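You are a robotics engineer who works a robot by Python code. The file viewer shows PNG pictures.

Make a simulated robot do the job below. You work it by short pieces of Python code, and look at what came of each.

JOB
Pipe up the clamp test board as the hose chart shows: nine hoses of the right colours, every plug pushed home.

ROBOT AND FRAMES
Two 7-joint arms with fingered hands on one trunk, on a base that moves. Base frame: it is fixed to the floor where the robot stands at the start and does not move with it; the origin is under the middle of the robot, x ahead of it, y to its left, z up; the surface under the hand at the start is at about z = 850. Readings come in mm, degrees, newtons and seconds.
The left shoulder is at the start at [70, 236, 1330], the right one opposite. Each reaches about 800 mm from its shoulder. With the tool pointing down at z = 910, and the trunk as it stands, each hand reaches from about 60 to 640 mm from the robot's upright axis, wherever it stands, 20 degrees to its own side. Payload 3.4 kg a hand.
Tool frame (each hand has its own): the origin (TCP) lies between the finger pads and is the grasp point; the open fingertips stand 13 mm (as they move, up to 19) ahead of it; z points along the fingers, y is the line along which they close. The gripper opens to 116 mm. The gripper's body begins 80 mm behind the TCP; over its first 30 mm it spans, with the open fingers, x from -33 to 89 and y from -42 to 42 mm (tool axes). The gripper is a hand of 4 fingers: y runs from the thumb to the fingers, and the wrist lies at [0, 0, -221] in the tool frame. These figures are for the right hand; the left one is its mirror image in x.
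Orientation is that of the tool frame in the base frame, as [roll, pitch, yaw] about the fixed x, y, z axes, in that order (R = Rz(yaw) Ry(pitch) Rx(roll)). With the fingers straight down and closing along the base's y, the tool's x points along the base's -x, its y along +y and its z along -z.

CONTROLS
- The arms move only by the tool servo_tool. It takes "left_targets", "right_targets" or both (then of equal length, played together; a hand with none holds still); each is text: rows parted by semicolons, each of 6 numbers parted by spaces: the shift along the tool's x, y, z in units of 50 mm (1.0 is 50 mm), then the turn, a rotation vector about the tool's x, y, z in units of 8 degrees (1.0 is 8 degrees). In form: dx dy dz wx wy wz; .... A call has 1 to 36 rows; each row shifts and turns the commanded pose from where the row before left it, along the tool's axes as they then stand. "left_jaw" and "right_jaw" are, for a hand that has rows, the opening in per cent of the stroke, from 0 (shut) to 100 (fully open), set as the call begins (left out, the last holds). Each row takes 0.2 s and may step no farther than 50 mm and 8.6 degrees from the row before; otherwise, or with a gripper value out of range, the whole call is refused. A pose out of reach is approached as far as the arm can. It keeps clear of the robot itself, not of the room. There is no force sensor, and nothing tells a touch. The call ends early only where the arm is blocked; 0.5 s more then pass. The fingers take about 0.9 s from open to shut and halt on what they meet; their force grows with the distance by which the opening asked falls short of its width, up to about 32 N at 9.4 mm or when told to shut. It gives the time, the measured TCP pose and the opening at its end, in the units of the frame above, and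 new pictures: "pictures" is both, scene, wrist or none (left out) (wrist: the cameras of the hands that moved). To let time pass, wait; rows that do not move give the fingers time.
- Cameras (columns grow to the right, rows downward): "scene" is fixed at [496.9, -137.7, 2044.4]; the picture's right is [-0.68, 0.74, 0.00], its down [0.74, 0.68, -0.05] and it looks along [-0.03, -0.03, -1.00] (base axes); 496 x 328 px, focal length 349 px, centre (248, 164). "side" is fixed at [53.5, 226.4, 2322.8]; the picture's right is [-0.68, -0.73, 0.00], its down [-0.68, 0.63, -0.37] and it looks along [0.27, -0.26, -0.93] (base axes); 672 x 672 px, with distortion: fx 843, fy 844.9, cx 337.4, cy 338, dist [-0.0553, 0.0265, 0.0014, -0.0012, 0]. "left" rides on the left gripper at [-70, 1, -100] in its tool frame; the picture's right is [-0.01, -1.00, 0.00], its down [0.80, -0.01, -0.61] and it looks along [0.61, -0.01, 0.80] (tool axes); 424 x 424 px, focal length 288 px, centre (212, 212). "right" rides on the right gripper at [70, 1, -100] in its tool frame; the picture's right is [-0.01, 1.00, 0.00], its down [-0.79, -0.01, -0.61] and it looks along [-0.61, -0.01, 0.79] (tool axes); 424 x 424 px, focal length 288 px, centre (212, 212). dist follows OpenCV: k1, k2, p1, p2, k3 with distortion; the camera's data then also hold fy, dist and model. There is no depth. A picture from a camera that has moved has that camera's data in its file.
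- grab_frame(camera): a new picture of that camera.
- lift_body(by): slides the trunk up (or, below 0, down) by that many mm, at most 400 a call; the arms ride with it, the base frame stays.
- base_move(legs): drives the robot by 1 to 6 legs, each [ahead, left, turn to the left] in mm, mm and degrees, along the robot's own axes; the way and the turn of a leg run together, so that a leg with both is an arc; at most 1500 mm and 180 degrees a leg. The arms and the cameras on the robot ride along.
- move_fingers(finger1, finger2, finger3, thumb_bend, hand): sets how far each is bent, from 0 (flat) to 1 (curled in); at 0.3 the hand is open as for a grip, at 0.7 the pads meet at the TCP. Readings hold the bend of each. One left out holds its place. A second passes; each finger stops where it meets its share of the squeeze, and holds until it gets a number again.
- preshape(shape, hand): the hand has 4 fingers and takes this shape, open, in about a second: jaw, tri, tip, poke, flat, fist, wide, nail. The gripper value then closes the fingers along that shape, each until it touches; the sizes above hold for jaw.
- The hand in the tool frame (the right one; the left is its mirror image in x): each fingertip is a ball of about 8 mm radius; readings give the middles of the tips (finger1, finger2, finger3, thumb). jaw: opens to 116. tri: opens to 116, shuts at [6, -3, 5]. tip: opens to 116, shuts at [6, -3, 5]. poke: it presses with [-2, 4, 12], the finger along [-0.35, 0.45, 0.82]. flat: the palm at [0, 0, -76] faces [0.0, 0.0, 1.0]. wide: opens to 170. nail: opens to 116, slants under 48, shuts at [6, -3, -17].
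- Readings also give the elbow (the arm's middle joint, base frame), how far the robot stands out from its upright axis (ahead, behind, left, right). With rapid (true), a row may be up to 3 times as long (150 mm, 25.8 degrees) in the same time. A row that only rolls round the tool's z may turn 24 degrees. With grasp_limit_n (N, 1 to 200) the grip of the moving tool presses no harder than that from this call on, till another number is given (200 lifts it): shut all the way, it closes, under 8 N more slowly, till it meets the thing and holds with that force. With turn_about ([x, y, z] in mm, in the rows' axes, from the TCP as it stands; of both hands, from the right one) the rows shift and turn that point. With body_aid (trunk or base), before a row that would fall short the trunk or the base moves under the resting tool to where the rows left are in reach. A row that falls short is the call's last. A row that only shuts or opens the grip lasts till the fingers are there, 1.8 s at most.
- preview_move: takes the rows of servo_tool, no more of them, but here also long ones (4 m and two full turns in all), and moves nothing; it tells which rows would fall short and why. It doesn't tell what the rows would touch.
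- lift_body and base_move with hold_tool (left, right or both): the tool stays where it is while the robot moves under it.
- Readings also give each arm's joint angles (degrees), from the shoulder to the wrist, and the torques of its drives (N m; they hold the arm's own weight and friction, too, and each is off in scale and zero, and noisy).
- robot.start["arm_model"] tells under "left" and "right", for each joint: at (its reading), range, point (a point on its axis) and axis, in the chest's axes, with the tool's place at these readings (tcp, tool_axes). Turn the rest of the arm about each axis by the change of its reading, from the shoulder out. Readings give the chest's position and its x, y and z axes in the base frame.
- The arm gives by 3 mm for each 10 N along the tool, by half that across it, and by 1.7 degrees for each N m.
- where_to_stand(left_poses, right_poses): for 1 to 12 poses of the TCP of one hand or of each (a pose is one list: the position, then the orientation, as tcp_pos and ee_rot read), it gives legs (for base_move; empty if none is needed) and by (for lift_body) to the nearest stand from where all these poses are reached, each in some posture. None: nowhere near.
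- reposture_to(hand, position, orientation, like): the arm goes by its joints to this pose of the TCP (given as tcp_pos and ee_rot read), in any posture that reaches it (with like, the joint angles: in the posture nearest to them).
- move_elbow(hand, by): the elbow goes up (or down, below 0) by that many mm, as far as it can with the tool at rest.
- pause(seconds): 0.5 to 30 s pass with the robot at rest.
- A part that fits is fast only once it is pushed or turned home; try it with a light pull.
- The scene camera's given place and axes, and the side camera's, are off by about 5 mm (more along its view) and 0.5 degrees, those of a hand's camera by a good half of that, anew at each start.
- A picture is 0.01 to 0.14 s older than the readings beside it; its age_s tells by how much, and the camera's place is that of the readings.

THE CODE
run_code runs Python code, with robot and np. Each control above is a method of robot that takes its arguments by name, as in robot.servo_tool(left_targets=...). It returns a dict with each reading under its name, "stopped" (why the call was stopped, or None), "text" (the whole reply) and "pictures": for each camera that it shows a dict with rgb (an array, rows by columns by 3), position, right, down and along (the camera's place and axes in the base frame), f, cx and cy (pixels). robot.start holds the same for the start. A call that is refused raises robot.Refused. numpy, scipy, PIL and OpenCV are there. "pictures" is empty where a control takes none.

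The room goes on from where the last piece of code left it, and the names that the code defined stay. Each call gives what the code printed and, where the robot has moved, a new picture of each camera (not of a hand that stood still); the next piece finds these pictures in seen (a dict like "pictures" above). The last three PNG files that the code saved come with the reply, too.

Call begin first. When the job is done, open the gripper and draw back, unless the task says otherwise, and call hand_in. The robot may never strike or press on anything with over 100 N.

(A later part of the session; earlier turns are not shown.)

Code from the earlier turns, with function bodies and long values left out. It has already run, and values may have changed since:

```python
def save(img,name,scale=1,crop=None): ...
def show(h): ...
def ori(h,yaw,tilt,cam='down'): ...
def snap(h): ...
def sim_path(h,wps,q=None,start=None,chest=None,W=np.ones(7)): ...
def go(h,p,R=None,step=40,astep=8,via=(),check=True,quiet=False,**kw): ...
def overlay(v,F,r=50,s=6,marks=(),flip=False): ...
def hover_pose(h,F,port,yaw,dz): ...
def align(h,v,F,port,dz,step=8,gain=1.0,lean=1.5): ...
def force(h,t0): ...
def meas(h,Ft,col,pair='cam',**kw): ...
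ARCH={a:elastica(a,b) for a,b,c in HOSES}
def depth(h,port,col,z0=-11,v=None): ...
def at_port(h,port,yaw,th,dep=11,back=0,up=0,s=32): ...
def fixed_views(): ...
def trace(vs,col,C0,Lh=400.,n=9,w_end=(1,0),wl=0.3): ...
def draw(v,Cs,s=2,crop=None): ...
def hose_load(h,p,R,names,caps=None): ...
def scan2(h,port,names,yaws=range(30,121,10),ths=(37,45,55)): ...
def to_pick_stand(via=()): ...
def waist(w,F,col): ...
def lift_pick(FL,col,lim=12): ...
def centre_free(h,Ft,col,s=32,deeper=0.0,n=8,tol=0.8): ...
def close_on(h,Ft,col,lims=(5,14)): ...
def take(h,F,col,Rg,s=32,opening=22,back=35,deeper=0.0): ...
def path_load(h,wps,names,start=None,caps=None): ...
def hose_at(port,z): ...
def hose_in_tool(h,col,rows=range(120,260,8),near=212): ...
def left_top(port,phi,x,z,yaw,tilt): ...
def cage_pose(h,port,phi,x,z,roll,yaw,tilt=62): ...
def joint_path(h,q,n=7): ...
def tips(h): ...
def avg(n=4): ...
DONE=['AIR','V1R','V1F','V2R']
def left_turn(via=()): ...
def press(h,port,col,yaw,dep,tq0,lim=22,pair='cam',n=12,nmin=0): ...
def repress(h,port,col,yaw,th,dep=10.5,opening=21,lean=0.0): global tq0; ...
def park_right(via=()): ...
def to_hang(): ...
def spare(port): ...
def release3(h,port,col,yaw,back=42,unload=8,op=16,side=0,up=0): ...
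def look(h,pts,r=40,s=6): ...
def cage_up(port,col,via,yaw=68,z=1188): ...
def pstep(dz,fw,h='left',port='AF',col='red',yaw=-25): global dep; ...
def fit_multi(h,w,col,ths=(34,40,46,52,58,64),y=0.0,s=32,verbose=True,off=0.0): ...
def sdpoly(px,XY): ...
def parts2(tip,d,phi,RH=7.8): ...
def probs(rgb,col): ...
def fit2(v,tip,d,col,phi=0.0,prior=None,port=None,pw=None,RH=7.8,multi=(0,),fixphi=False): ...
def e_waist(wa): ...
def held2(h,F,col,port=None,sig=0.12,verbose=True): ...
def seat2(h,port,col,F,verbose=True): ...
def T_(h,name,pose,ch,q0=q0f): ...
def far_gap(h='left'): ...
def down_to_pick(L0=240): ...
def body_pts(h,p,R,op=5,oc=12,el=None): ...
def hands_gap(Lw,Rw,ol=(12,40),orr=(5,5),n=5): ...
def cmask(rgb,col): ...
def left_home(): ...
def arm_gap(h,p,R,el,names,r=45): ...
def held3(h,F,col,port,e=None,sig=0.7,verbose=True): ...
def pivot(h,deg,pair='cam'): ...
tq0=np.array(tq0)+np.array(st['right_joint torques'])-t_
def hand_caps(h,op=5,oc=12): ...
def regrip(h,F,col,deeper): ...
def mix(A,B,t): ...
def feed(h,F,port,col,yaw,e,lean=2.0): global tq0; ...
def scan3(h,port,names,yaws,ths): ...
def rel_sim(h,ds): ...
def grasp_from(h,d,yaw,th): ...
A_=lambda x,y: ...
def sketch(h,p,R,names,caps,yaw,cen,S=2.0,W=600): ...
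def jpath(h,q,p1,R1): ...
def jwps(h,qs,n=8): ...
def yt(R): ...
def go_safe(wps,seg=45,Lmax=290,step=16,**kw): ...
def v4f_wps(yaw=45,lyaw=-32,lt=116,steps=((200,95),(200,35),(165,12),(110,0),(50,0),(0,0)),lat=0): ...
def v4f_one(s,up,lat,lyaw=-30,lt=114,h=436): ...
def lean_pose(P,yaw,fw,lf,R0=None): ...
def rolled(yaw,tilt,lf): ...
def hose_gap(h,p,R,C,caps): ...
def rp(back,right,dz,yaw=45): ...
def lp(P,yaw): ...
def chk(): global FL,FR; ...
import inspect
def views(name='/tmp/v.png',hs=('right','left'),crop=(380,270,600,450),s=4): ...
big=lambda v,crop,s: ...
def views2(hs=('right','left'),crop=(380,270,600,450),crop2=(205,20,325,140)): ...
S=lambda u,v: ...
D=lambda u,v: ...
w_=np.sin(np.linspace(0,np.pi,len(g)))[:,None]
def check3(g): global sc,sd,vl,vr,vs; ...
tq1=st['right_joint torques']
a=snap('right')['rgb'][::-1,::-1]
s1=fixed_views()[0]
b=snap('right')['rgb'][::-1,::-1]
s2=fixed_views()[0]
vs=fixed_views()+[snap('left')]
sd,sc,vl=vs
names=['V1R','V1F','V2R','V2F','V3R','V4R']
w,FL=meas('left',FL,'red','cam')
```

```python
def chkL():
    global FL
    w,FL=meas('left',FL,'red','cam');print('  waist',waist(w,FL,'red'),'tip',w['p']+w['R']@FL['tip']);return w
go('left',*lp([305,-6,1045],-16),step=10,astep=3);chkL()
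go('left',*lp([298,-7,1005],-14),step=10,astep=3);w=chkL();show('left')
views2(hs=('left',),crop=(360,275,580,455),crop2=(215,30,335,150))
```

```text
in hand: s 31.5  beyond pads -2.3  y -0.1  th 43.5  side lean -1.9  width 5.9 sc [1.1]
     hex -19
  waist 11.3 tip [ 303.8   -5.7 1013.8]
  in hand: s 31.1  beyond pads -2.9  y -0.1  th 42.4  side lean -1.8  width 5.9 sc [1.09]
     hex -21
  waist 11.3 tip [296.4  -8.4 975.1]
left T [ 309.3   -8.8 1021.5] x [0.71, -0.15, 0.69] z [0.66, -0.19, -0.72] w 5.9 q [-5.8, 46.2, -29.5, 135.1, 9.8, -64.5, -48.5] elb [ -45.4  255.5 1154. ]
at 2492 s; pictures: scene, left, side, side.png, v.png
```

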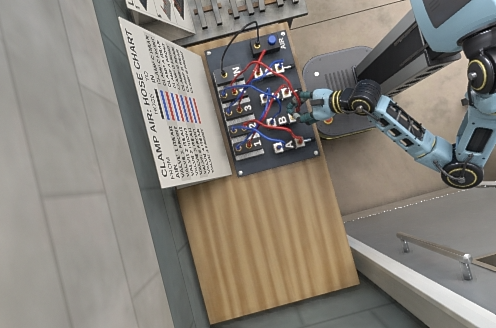

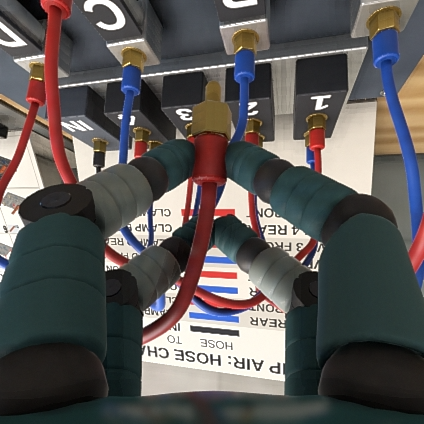

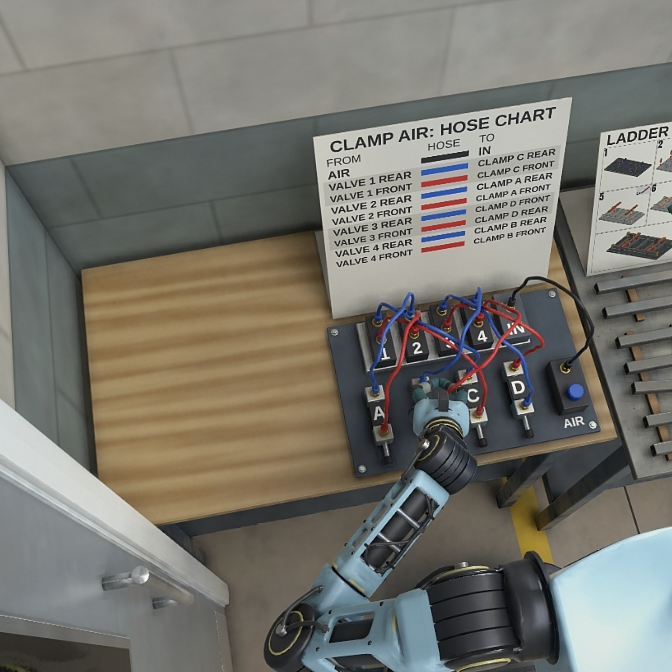

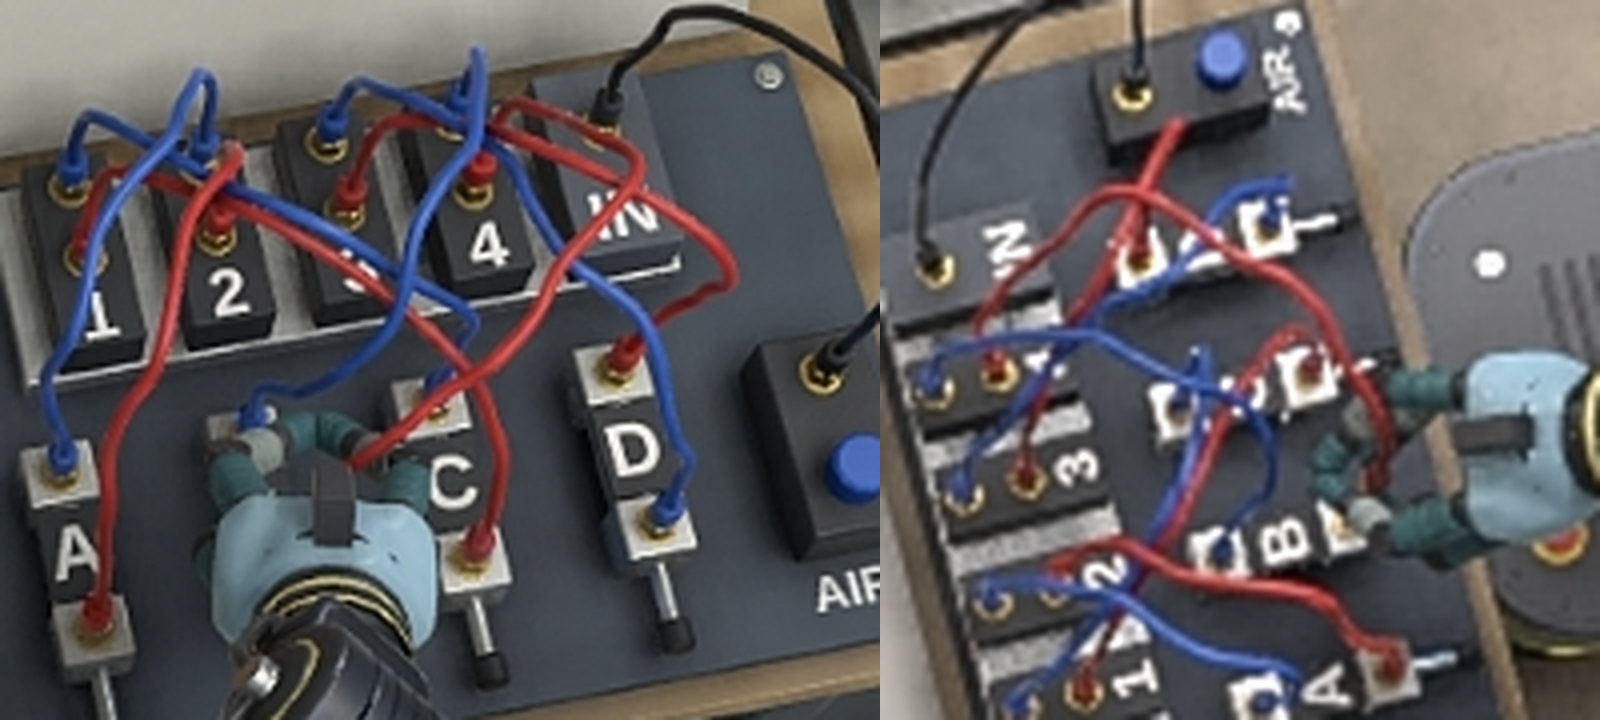

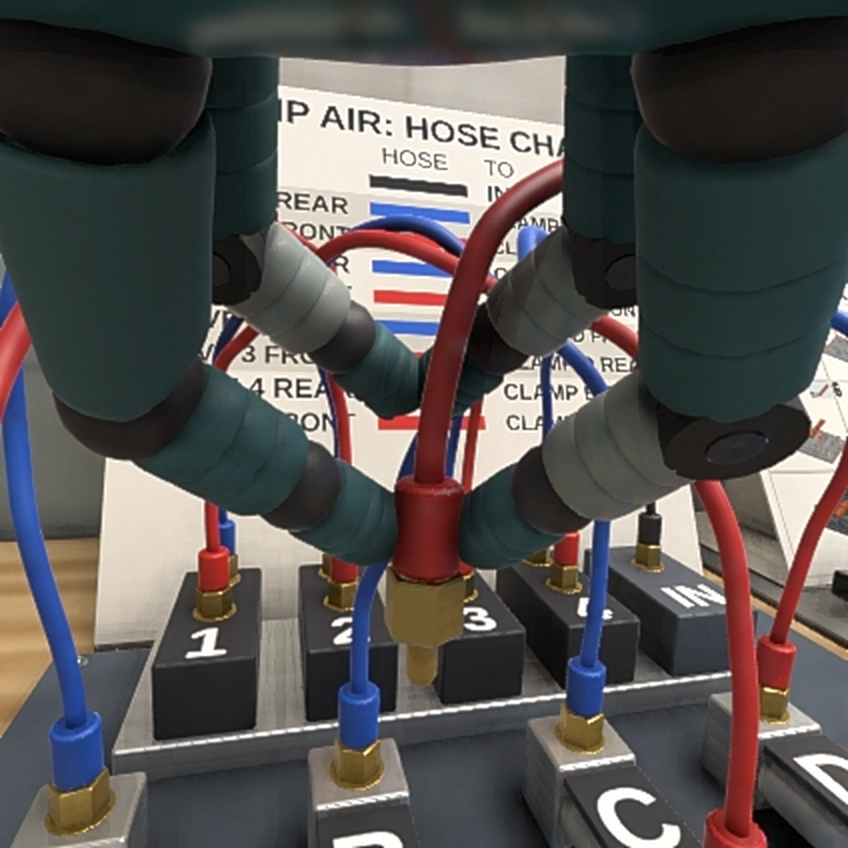

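```python
go('left',*hover_pose('left',FL,'BF',-14,48),step=8,astep=3);chkL()
go('left',*hover_pose('left',FL,'BF',-14,18),step=8,astep=3);w=chkL();show('left')
views2(hs=('left',),crop=(360,275,580,455),crop2=(215,30,335,150))
```

```text
in hand: s 31.3  beyond pads -2.6  y -0.2  th 43.3  side lean -2.1  width 5.9 sc [1.06]
     hex -25
  waist 11.3 tip [297.1  -7.1 941.5]
  in hand: s 32.0  beyond pads -1.2  y -0.3  th 42.1  side lean -2.0  width 5.9 sc [1.08]
     hex -17
  waist 11.4 tip [300.8 -10.2 912.5]
left T [312.5 -10.6 959.9] x [0.71, -0.15, 0.69] z [0.66, -0.2, -0.73] w 5.9 q [-7.8, 43.4, -33.1, 124.9, 4.4, -54.1, -48.1] elb [ -53.   245.5 1142.8]
at 2495 s; pictures: scene, left, side, side.png, v.png
```

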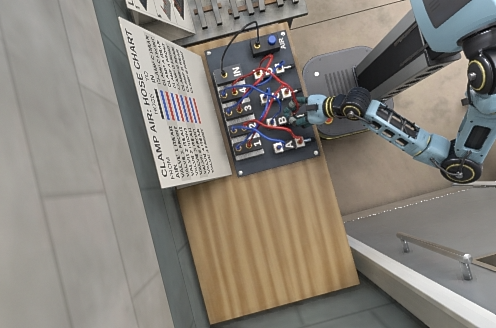

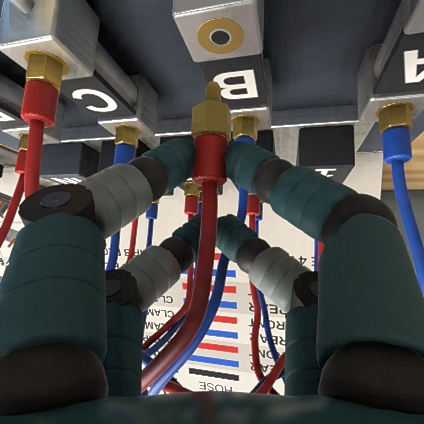

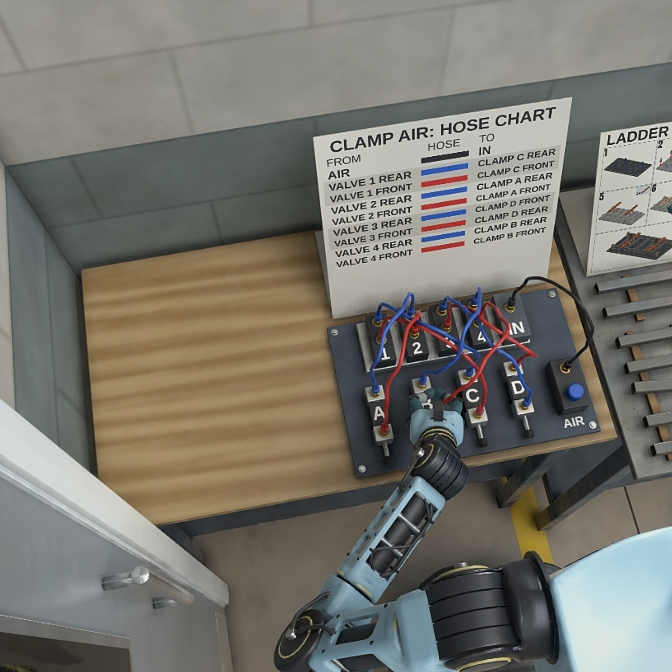

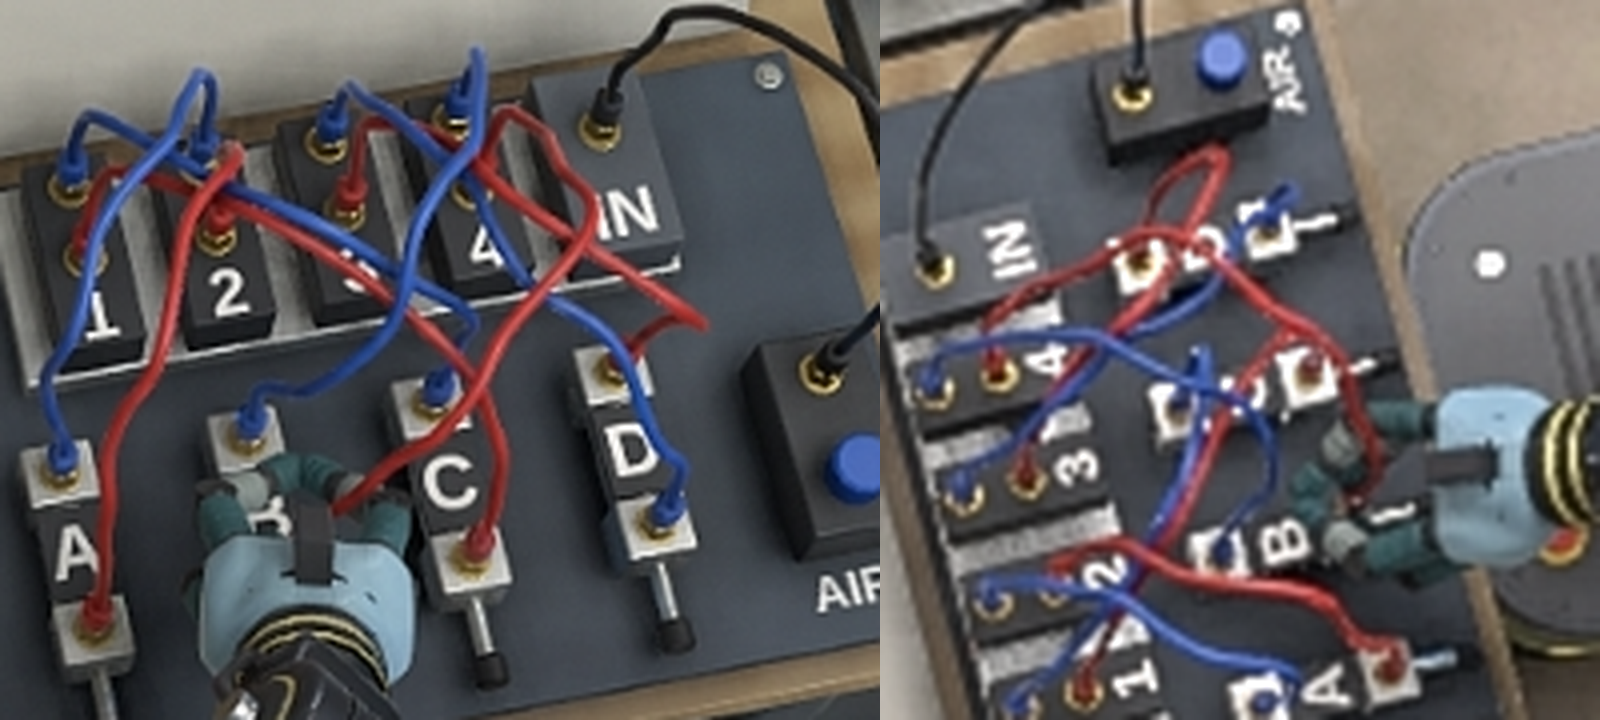

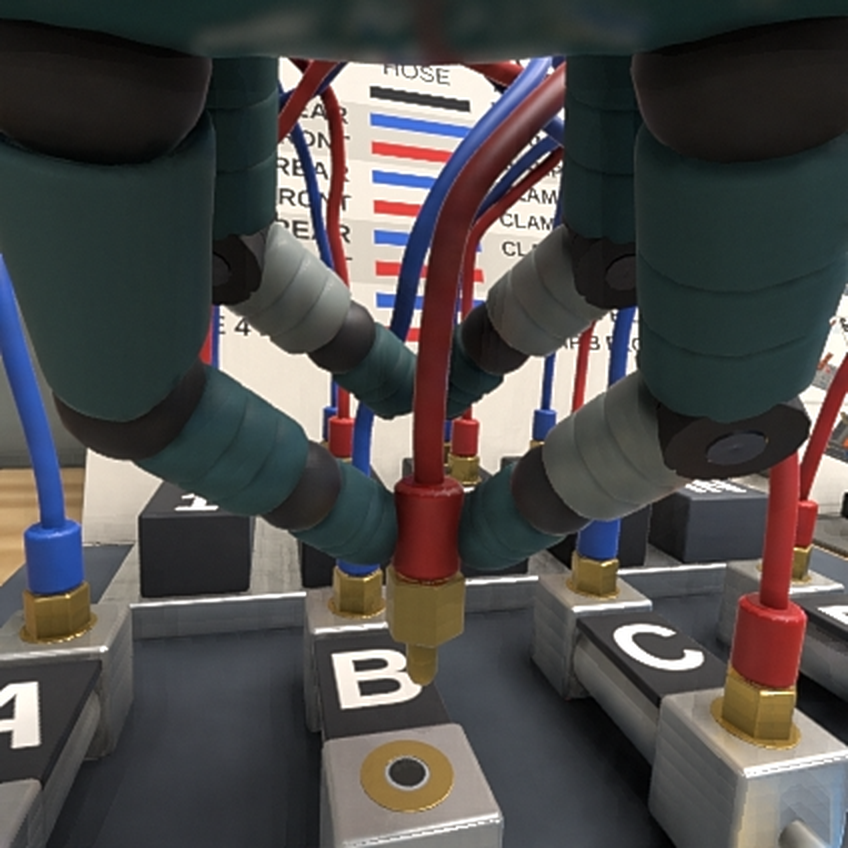

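```python
e=e_waist(11.35);print(e)
FL,dep,ims=feed('left',FL,'BF','red',-14,e)
save(np.hstack(ims[:4]),'/tmp/a.png')
```

```text
-0.4166666666666663
ring [ 0.5 -0.6] tip-port [ 3.1 -2.6 17.8] lean [ 1.  -0.8]  in hand: s 32.1  beyond pads -0.9  y -0.3  th 42.3  side lean -2.0  width 5.9 sc [1.11]
ring [-0.2  1.1] tip-port [0.3 0.3 6.7] lean [-2.9  0.3]  in hand: s 31.6  beyond pads -0.3  y -0.2  th 46.4  side lean -1.9  width 5.9 sc [1.12]
ring [ 0.1 -0.8] tip-port [ 0.2 -0.2  3.8] lean [-0.9  0.5]  in hand: s 31.8  beyond pads 0.2  y -0.3  th 47.3  side lean -2.1  width 5.9 sc [1.11]
  depth -0.9 F [-0.8  1.   0.8] gap 23.2   in hand: s 31.5  beyond pads -0.8  y -0.2  th 47.2  side lean -1.7  width 5.9 sc []
  depth 1.8 F [-1.2  0.   2.2] gap 23.2   in hand: s 31.5  beyond pads 0.2  y 0.1  th 46.5  side lean -1.3  width 5.9 sc []
  depth 3.8 F [-1.8  1.2  6.1] gap 23.2   in hand: s 31.3  beyond pads 0.5  y 0.1  th 46.3  side lean -1.5  width 6.0 sc []
  depth 5.0 F [-0.8  0.9  7.8] gap 23.2   in hand: s 31.0  beyond pads 0.7  y -0.2  th 46.3  side lean -2.1  width 6.4 sc []
at 2499 s; pictures: scene, left, side, a.png
```

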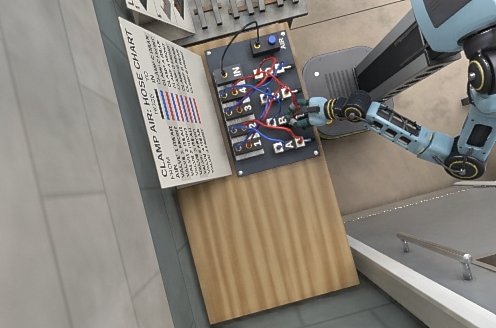

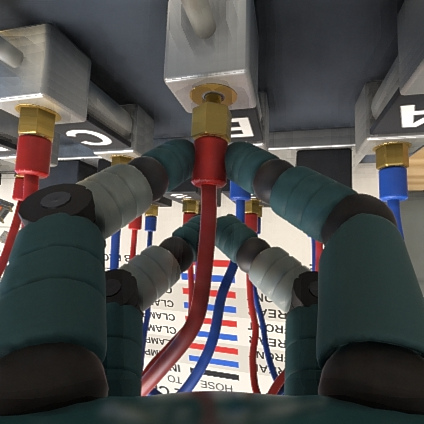

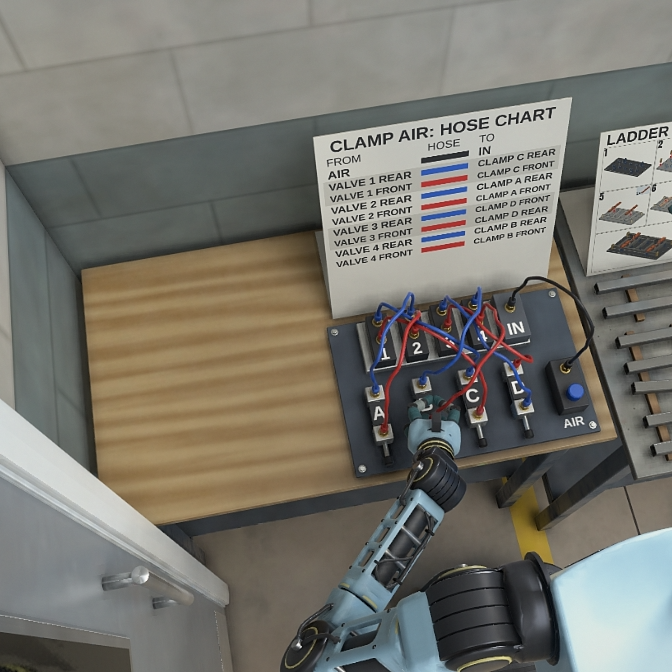

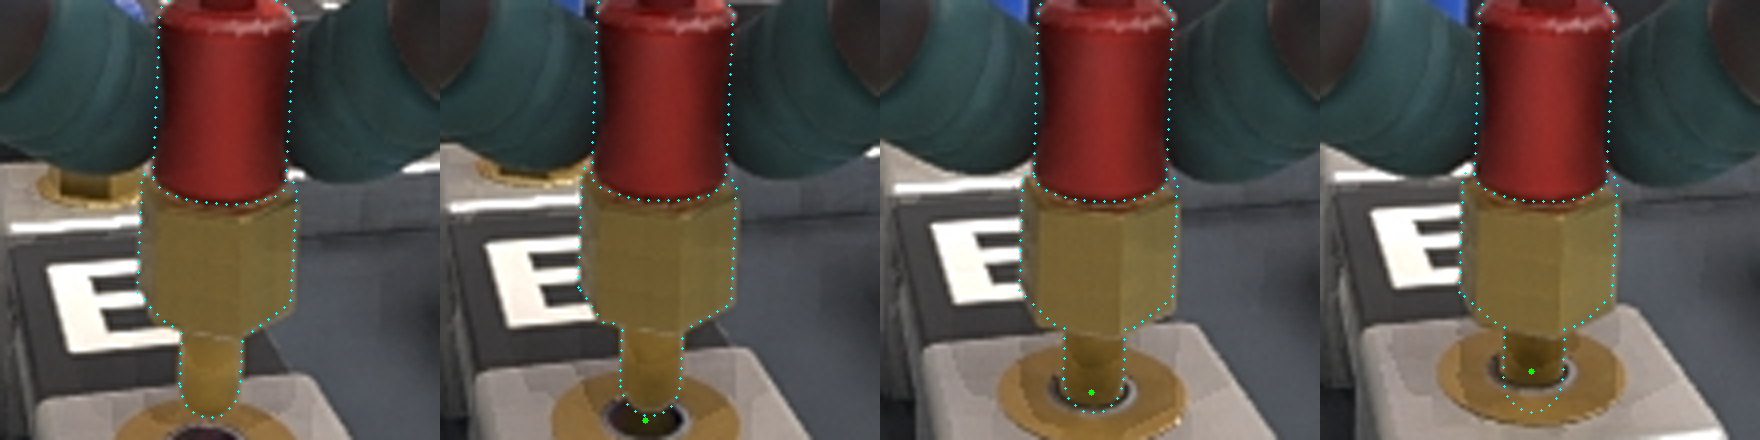

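```python
dep,ims=press('left','BF','red',-14,dep,tq0)
save(np.hstack(ims[-4:]),'/tmp/a.png')
```

```text
depth 6.7 F [-2.1  2.3  9.8] gap 22.6   in hand: s 31.7  beyond pads 0.5  y -0.2  th 46.5  side lean -2.3  width 6.8 sc []
  depth 7.5 F [-2.8  3.1 15.2] gap 21.9   in hand: s 29.9  beyond pads -0.5  y -0.5  th 46.9  side lean -2.8  width 7.1 sc []
  depth 11.4 F [-1.5  2.7 12.2] gap 21.9   in hand: s 30.0  beyond pads -0.6  y -0.3  th 46.9  side lean -2.5  width 7.1 sc []
  depth 11.5 F [-1.4  2.9 17.3] gap 21.9   in hand: s 29.6  beyond pads -0.6  y -0.3  th 47.3  side lean -2.2  width 7.2 sc []
at 2503 s; pictures: scene, left, side, a.png
```

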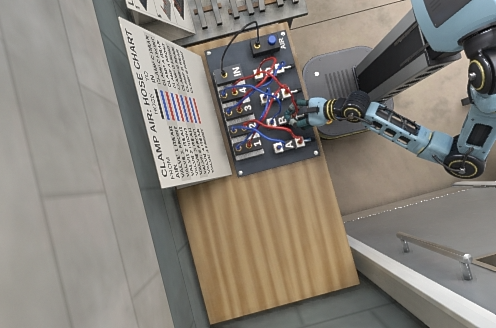

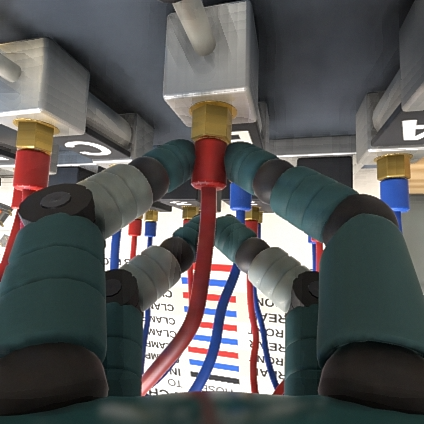

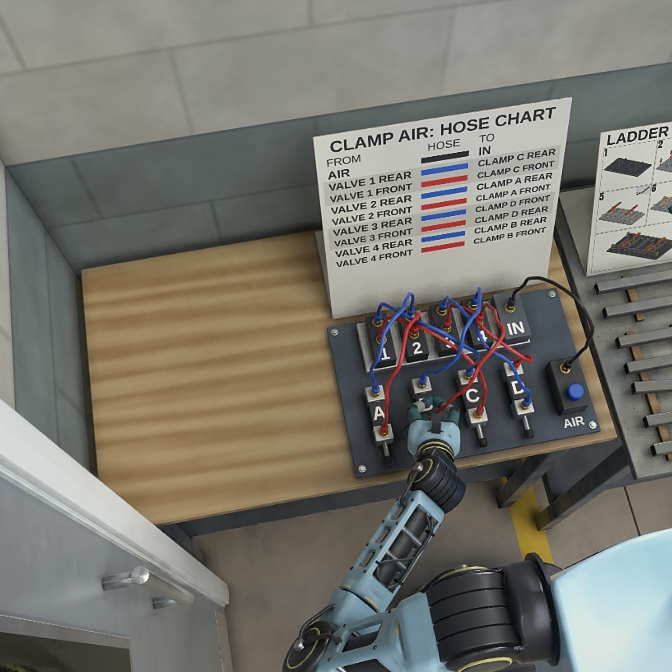

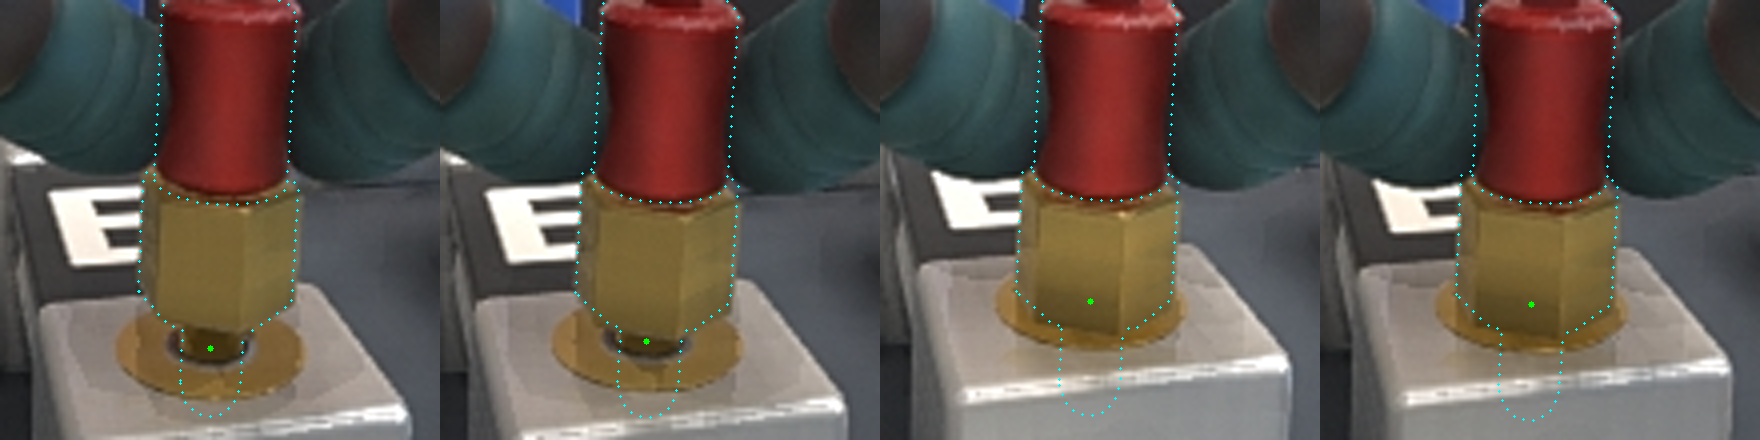

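```python
release3('left','BF','red',-14,back=50,unload=8,op=24,side=-4)
DONE.append('V4F')
ims=look('left',[('BF','red'),('BR','blue'),('CF','red'),('AR','blue')])
save(np.hstack(ims),'/tmp/a.png')
views2(hs=('left',),crop=(360,275,580,455),crop2=(215,30,335,150));show('left')
```

```text
open [[-19.1, 22.3, 4.2], [20.0, 18.5, 4.8], [19.0, -20.1, 5.4], [-19.1, -22.2, 4.0]]
BF 11.4
  (no ring)
BR 11.8
  (no ring)
CF 11.8
  (no ring)
AR 12.2
left T [259.2   0.3 938.4] x [0.67, -0.15, 0.72] z [0.7, -0.2, -0.69] w 28.6 q [-22.9, 45.8, -30.4, 127.9, -10.2, -45.1, -40.6] elb [-103.6  256.4 1156.4]
at 2506 s; pictures: scene, left, side, a.png, side.png, v.png
```

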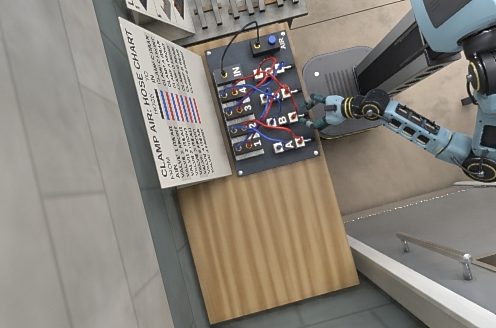

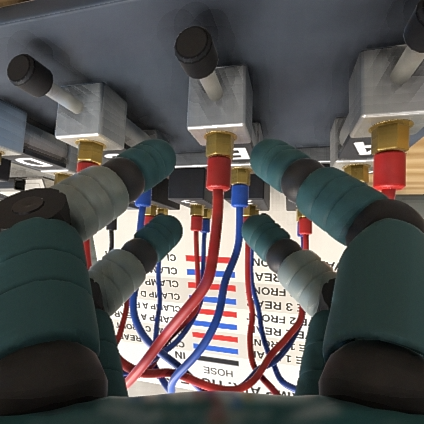

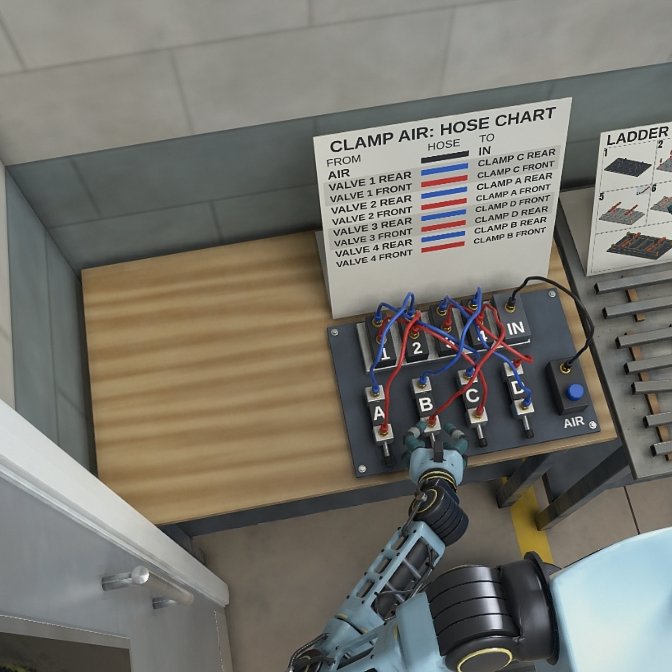

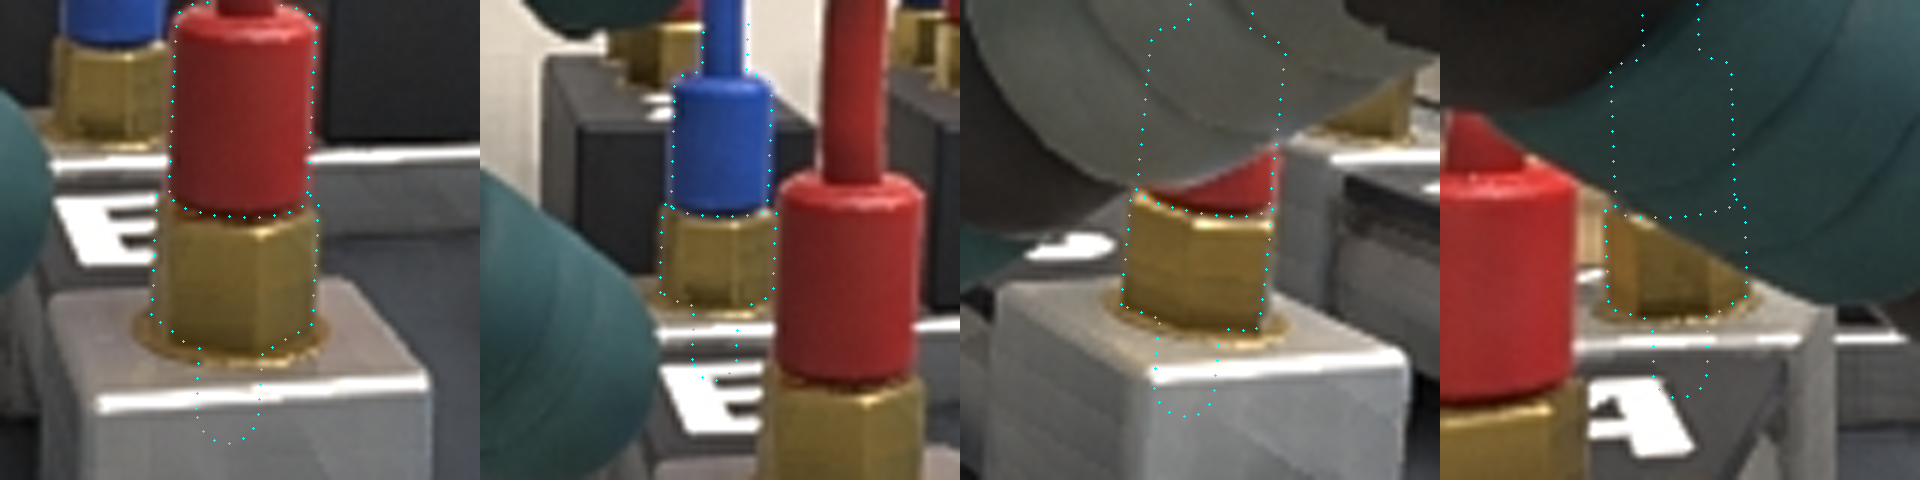

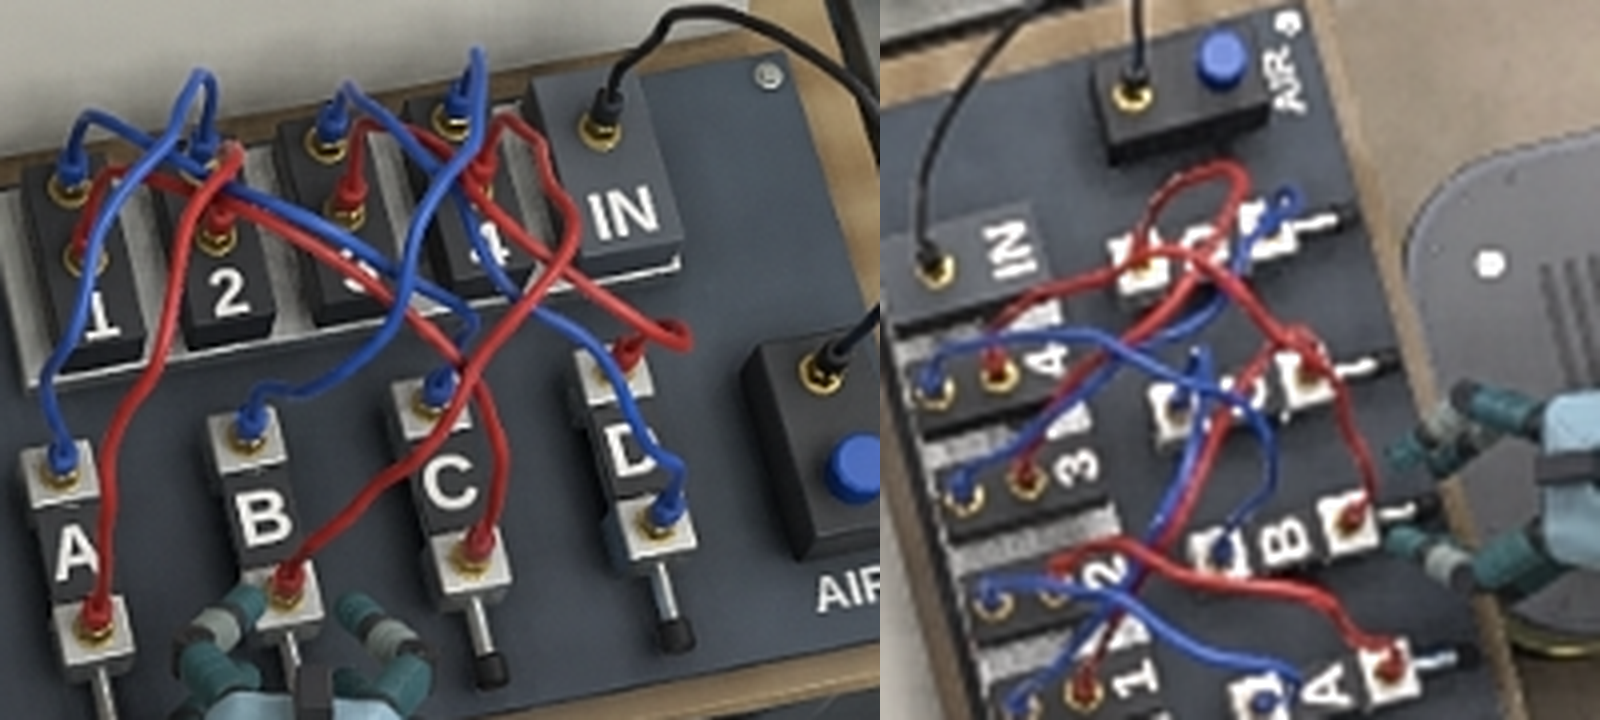

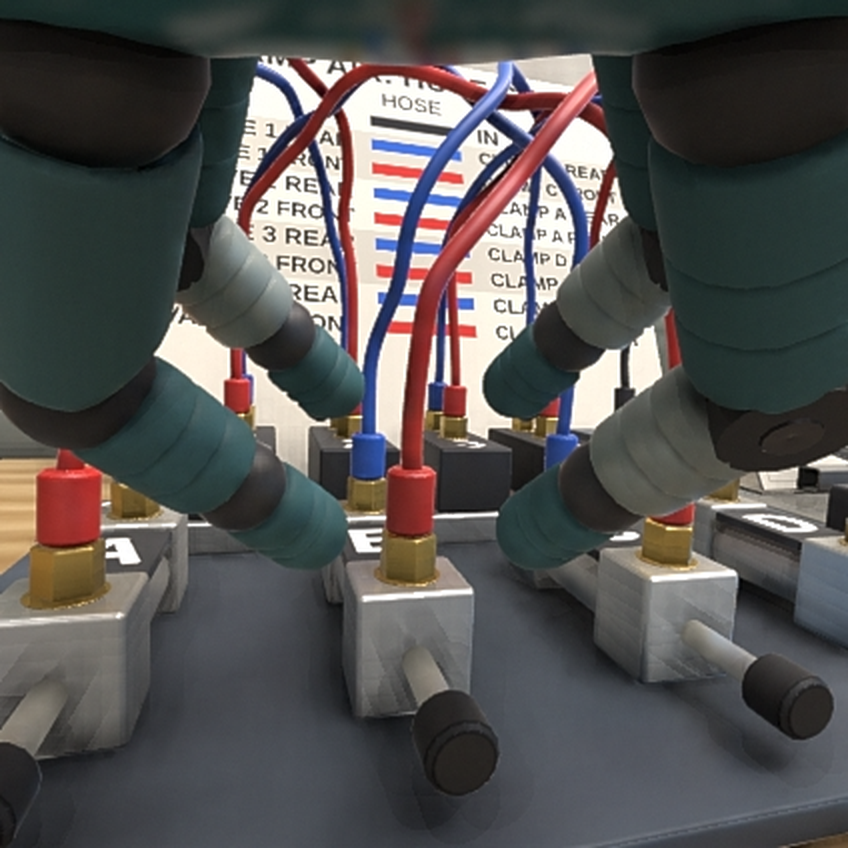

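```python
def lookat(h,port,yaw,th,back,up):
    p,R=at_port(h,port,yaw,th,11,back=back,up=up);return p,R
def dd(h,port,n=1):
    v=snap(h);d,w,Fs=depth(h,port,COL[port],v=v);return d,overlay(w,Fs,32,7,flip=True)
COL=dict(AIR='black',IN='black',V1R='blue',CR='blue',V1F='red',CF='red',V2R='blue',AR='blue',V2F='red',AF='red',V3R='blue',DF='blue',V3F='red',DR='red',V4R='blue',BR='blue',V4F='red',BF='red')
vs=fixed_views()+[snap('left')]
g=np.array([[464,-130,941],[462,-135,990],[430,-138,1035],[385,-130,1065],[345,-95,1060],[315,-50,1020],[300,-12,970],[298,-7.6,925]],float)
ARCH['V4F']=trace(vs,'red',g,w_end=(1,1),n=10)
g=np.array(ARCH['V3F'])+w_*[-25,20,-10];ARCH['V3F']=trace(vs[:2],'red',g,w_end=(1,1),n=10)
g=np.array(ARCH['V3R'])+w_*[-10,15,-5];ARCH['V3R']=trace(vs[:2],'blue',g,w_end=(1,1),n=10)
sd,sc,vl=vs
save(np.hstack([draw(sc,[ARCH[n] for n in ('V4F','V3F','V3R')],6,(215,30,335,150)),draw(sd,[ARCH[n] for n in ('V4F','V3F','V3R')],4,(360,275,580,455))]),'/tmp/b.png')
ALL=['AIR','V1R','V1F','V2R','V2F','V3R','V3F','V4R','V4F']
wps=[(np.array([235,0,965.]),ori('left',-18,46)),lookat('left','AF',-25,48,62,25),lookat('left','AF',-25,48,45,12)]
print(path_load('left',wps,ALL,caps=hand_caps('left',22,22)))
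go_safe(wps)
d,im=dd('left','AF');d2,im2=dd('left','AR');print(d,d2);save(np.hstack([im,im2]),'/tmp/a.png')
```

```text
['F 0.0  cap0 z0 | gap 22 chart 276', 'F 0.0  cap0 z0 | gap 24 chart 280', 'F 0.0  cap0 z0 | gap 20 chart 261']
   elbow [-111.  276. 1182.] q [-28, 52, -29, 136, -11, -47, -41]
   elbow [-105.  304. 1220.] q [-33, 61, -22, 135, -8, -38, -37]
   lowered [-138.  281. 1197.]
   elbow [-125.  305. 1227.] q [-43, 60, -7, 132, 4, -29, -50]
   lowered [-153.  280. 1209.]
   elbow [-137.  311. 1244.] q [-51, 60, 3, 128, 20, -20, -65]
   lowered [-162.  285. 1218.]
   elbow [-149.  275. 1198.] q [-42, 49, 0, 124, 32, -25, -85]
  (no ring)
10.837561307823876 11.584265885254354
at 2515 s; pictures: scene, left, side, b.png, a.png
```

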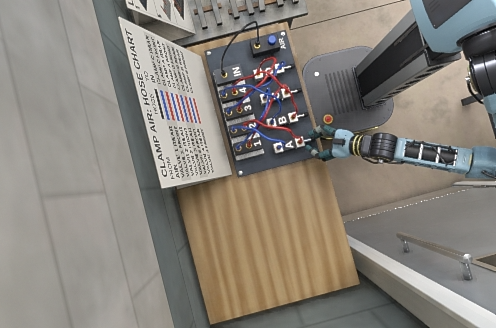

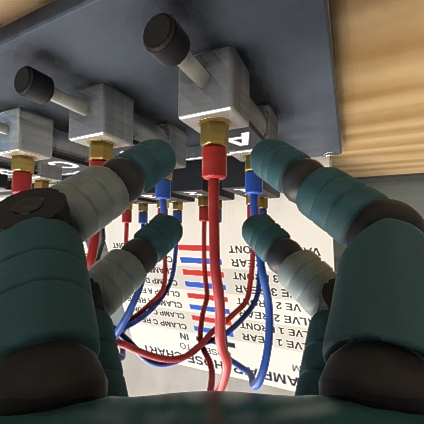

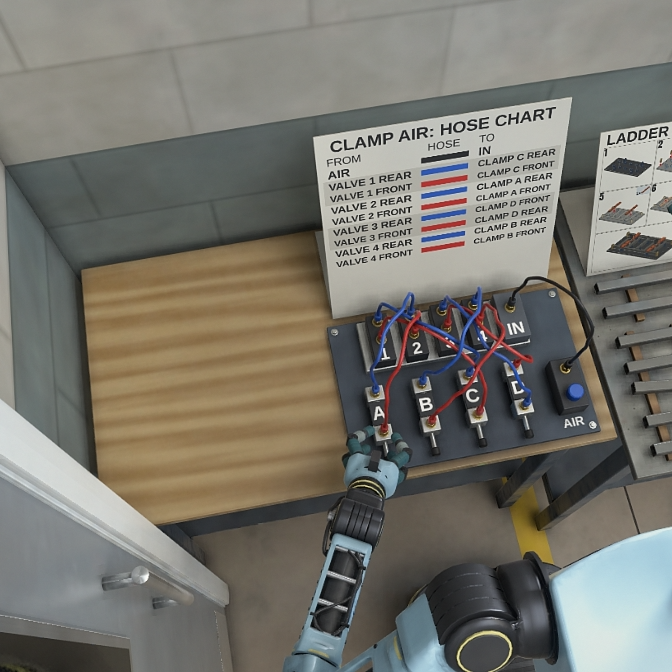

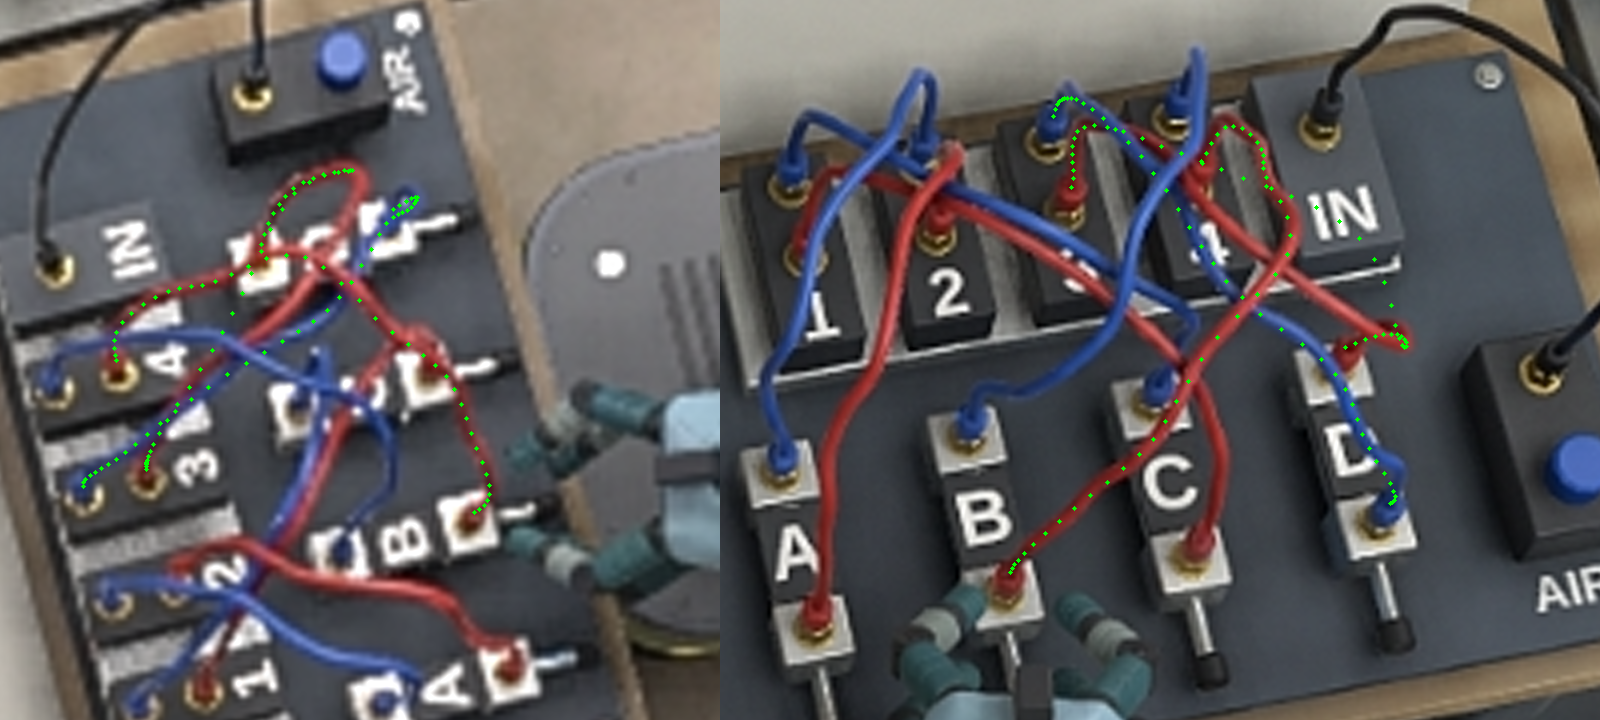

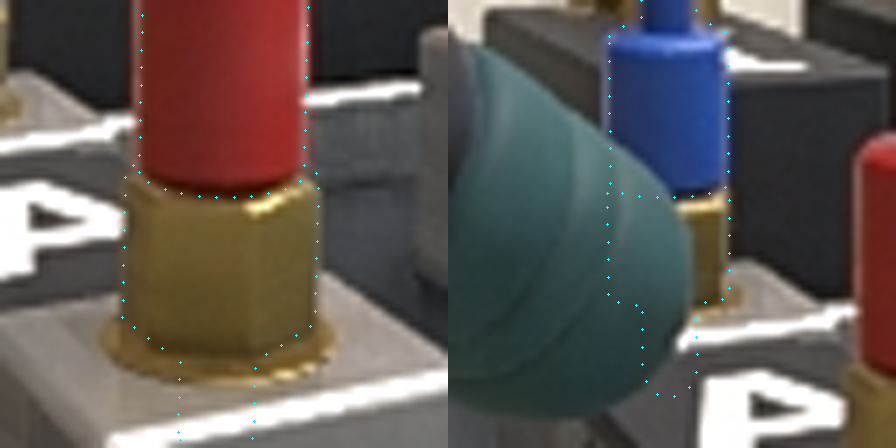

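```python
yaw=-15
wps=[lookat('left','AF',yaw,48,40,6),lookat('left','AF',yaw,48,14,0)]
print(path_load('left',wps+[lookat('left','AF',yaw,48,0,0)],ALL,caps=hand_caps('left',20,20)))
go_safe(wps,seg=25)
dep,ims=repress('left','AF','red',yaw,48,dep=10.8)
save(np.hstack(ims),'/tmp/a.png');show('left')
```

```text
['F 0.0  cap0 z0 | gap 14 chart 259', 'F 0.0  cap0 z0 | gap 7 chart 234', 'F 0.0  cap0 z0 | gap 5 chart 221']
   elbow [-176.  215. 1156.] q [-40, 32, 0, 126, 18, -34, -83]
   elbow [-165.  216. 1147.] q [-36, 32, -2, 124, 18, -35, -82]
   elbow [-154.  214. 1140.] q [-33, 32, -3, 122, 19, -35, -82]
  centre: fwd 5.1 left 1.8 up -0.4 dep 10.4 [ 1.6 -0.3]
  centre: fwd 0.8 left 0.2 up -1.0 dep 10.7 [ 1.2 -0.1]
  centre: fwd 1.0 left -0.1 up 0.1 dep 10.3 [1.8 0.3]
  centre: fwd -0.1 left -0.1 up -0.1 dep 10.4 [ 2.  -0.1]
  grip 5 [0.67, 0.71, 0.71, 0.66] [[-19.1, 12.1, 5.5], [18.6, 5.7, 3.5], [18.8, -6.1, 3.8], [-18.9, -13.4, 3.7]]
  grip 14 [0.68, 0.72, 0.71, 0.66] [[-19.2, 11.5, 3.8], [18.8, 5.0, 3.9], [18.4, -4.4, 2.9], [-19.0, -12.8, 4.8]]
  depth 10.4 F [ 2.1 -1.2 -1.9] gap 24.3   in hand: s 31.8  beyond pads -0.3  y 0.1  th 48.7  side lean 0.5  width 7.5 sc []
  depth 10.8 F [ 2.8 -0.8  2.2] gap 22.6   in hand: s 31.6  beyond pads -0.2  y 0.0  th 48.9  side lean 0.1  width 7.9 sc []
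  depth 11.0 F [ 0.4 -1.2  8.2] gap 22.2   in hand: s 31.0  beyond pads -0.6  y -0.1  th 48.9  side lean 0.1  width 8.4 sc []
  depth 10.9 F [-1.5  1.  13.1] gap 22.2   in hand: s 30.8  beyond pads 0.1  y -0.4  th 48.4  side lean -0.3  width 8.5 sc []
  depth 11.0 F [-1.3 -0.2 15.5] gap 22.2   in hand: s 30.5  beyond pads -0.2  y -0.2  th 48.6  side lean -0.0  width 9.1 sc []
  depth 11.2 F [ 2.3 -0.5 17.8] gap 22.2   in hand: s 30.5  beyond pads -0.7  y -0.3  th 48.3  side lean 0.3  width 9.4 sc []
left T [306.7  75.5 929.3] x [0.64, -0.18, 0.75] z [0.72, -0.19, -0.67] w 9.4 q [-28.8, 31.1, -5.6, 118.8, 17.9, -36.4, -82.3] elb [-138.6  209.1 1132.5]
at 2527 s; pictures: scene, left, side, a.png
```

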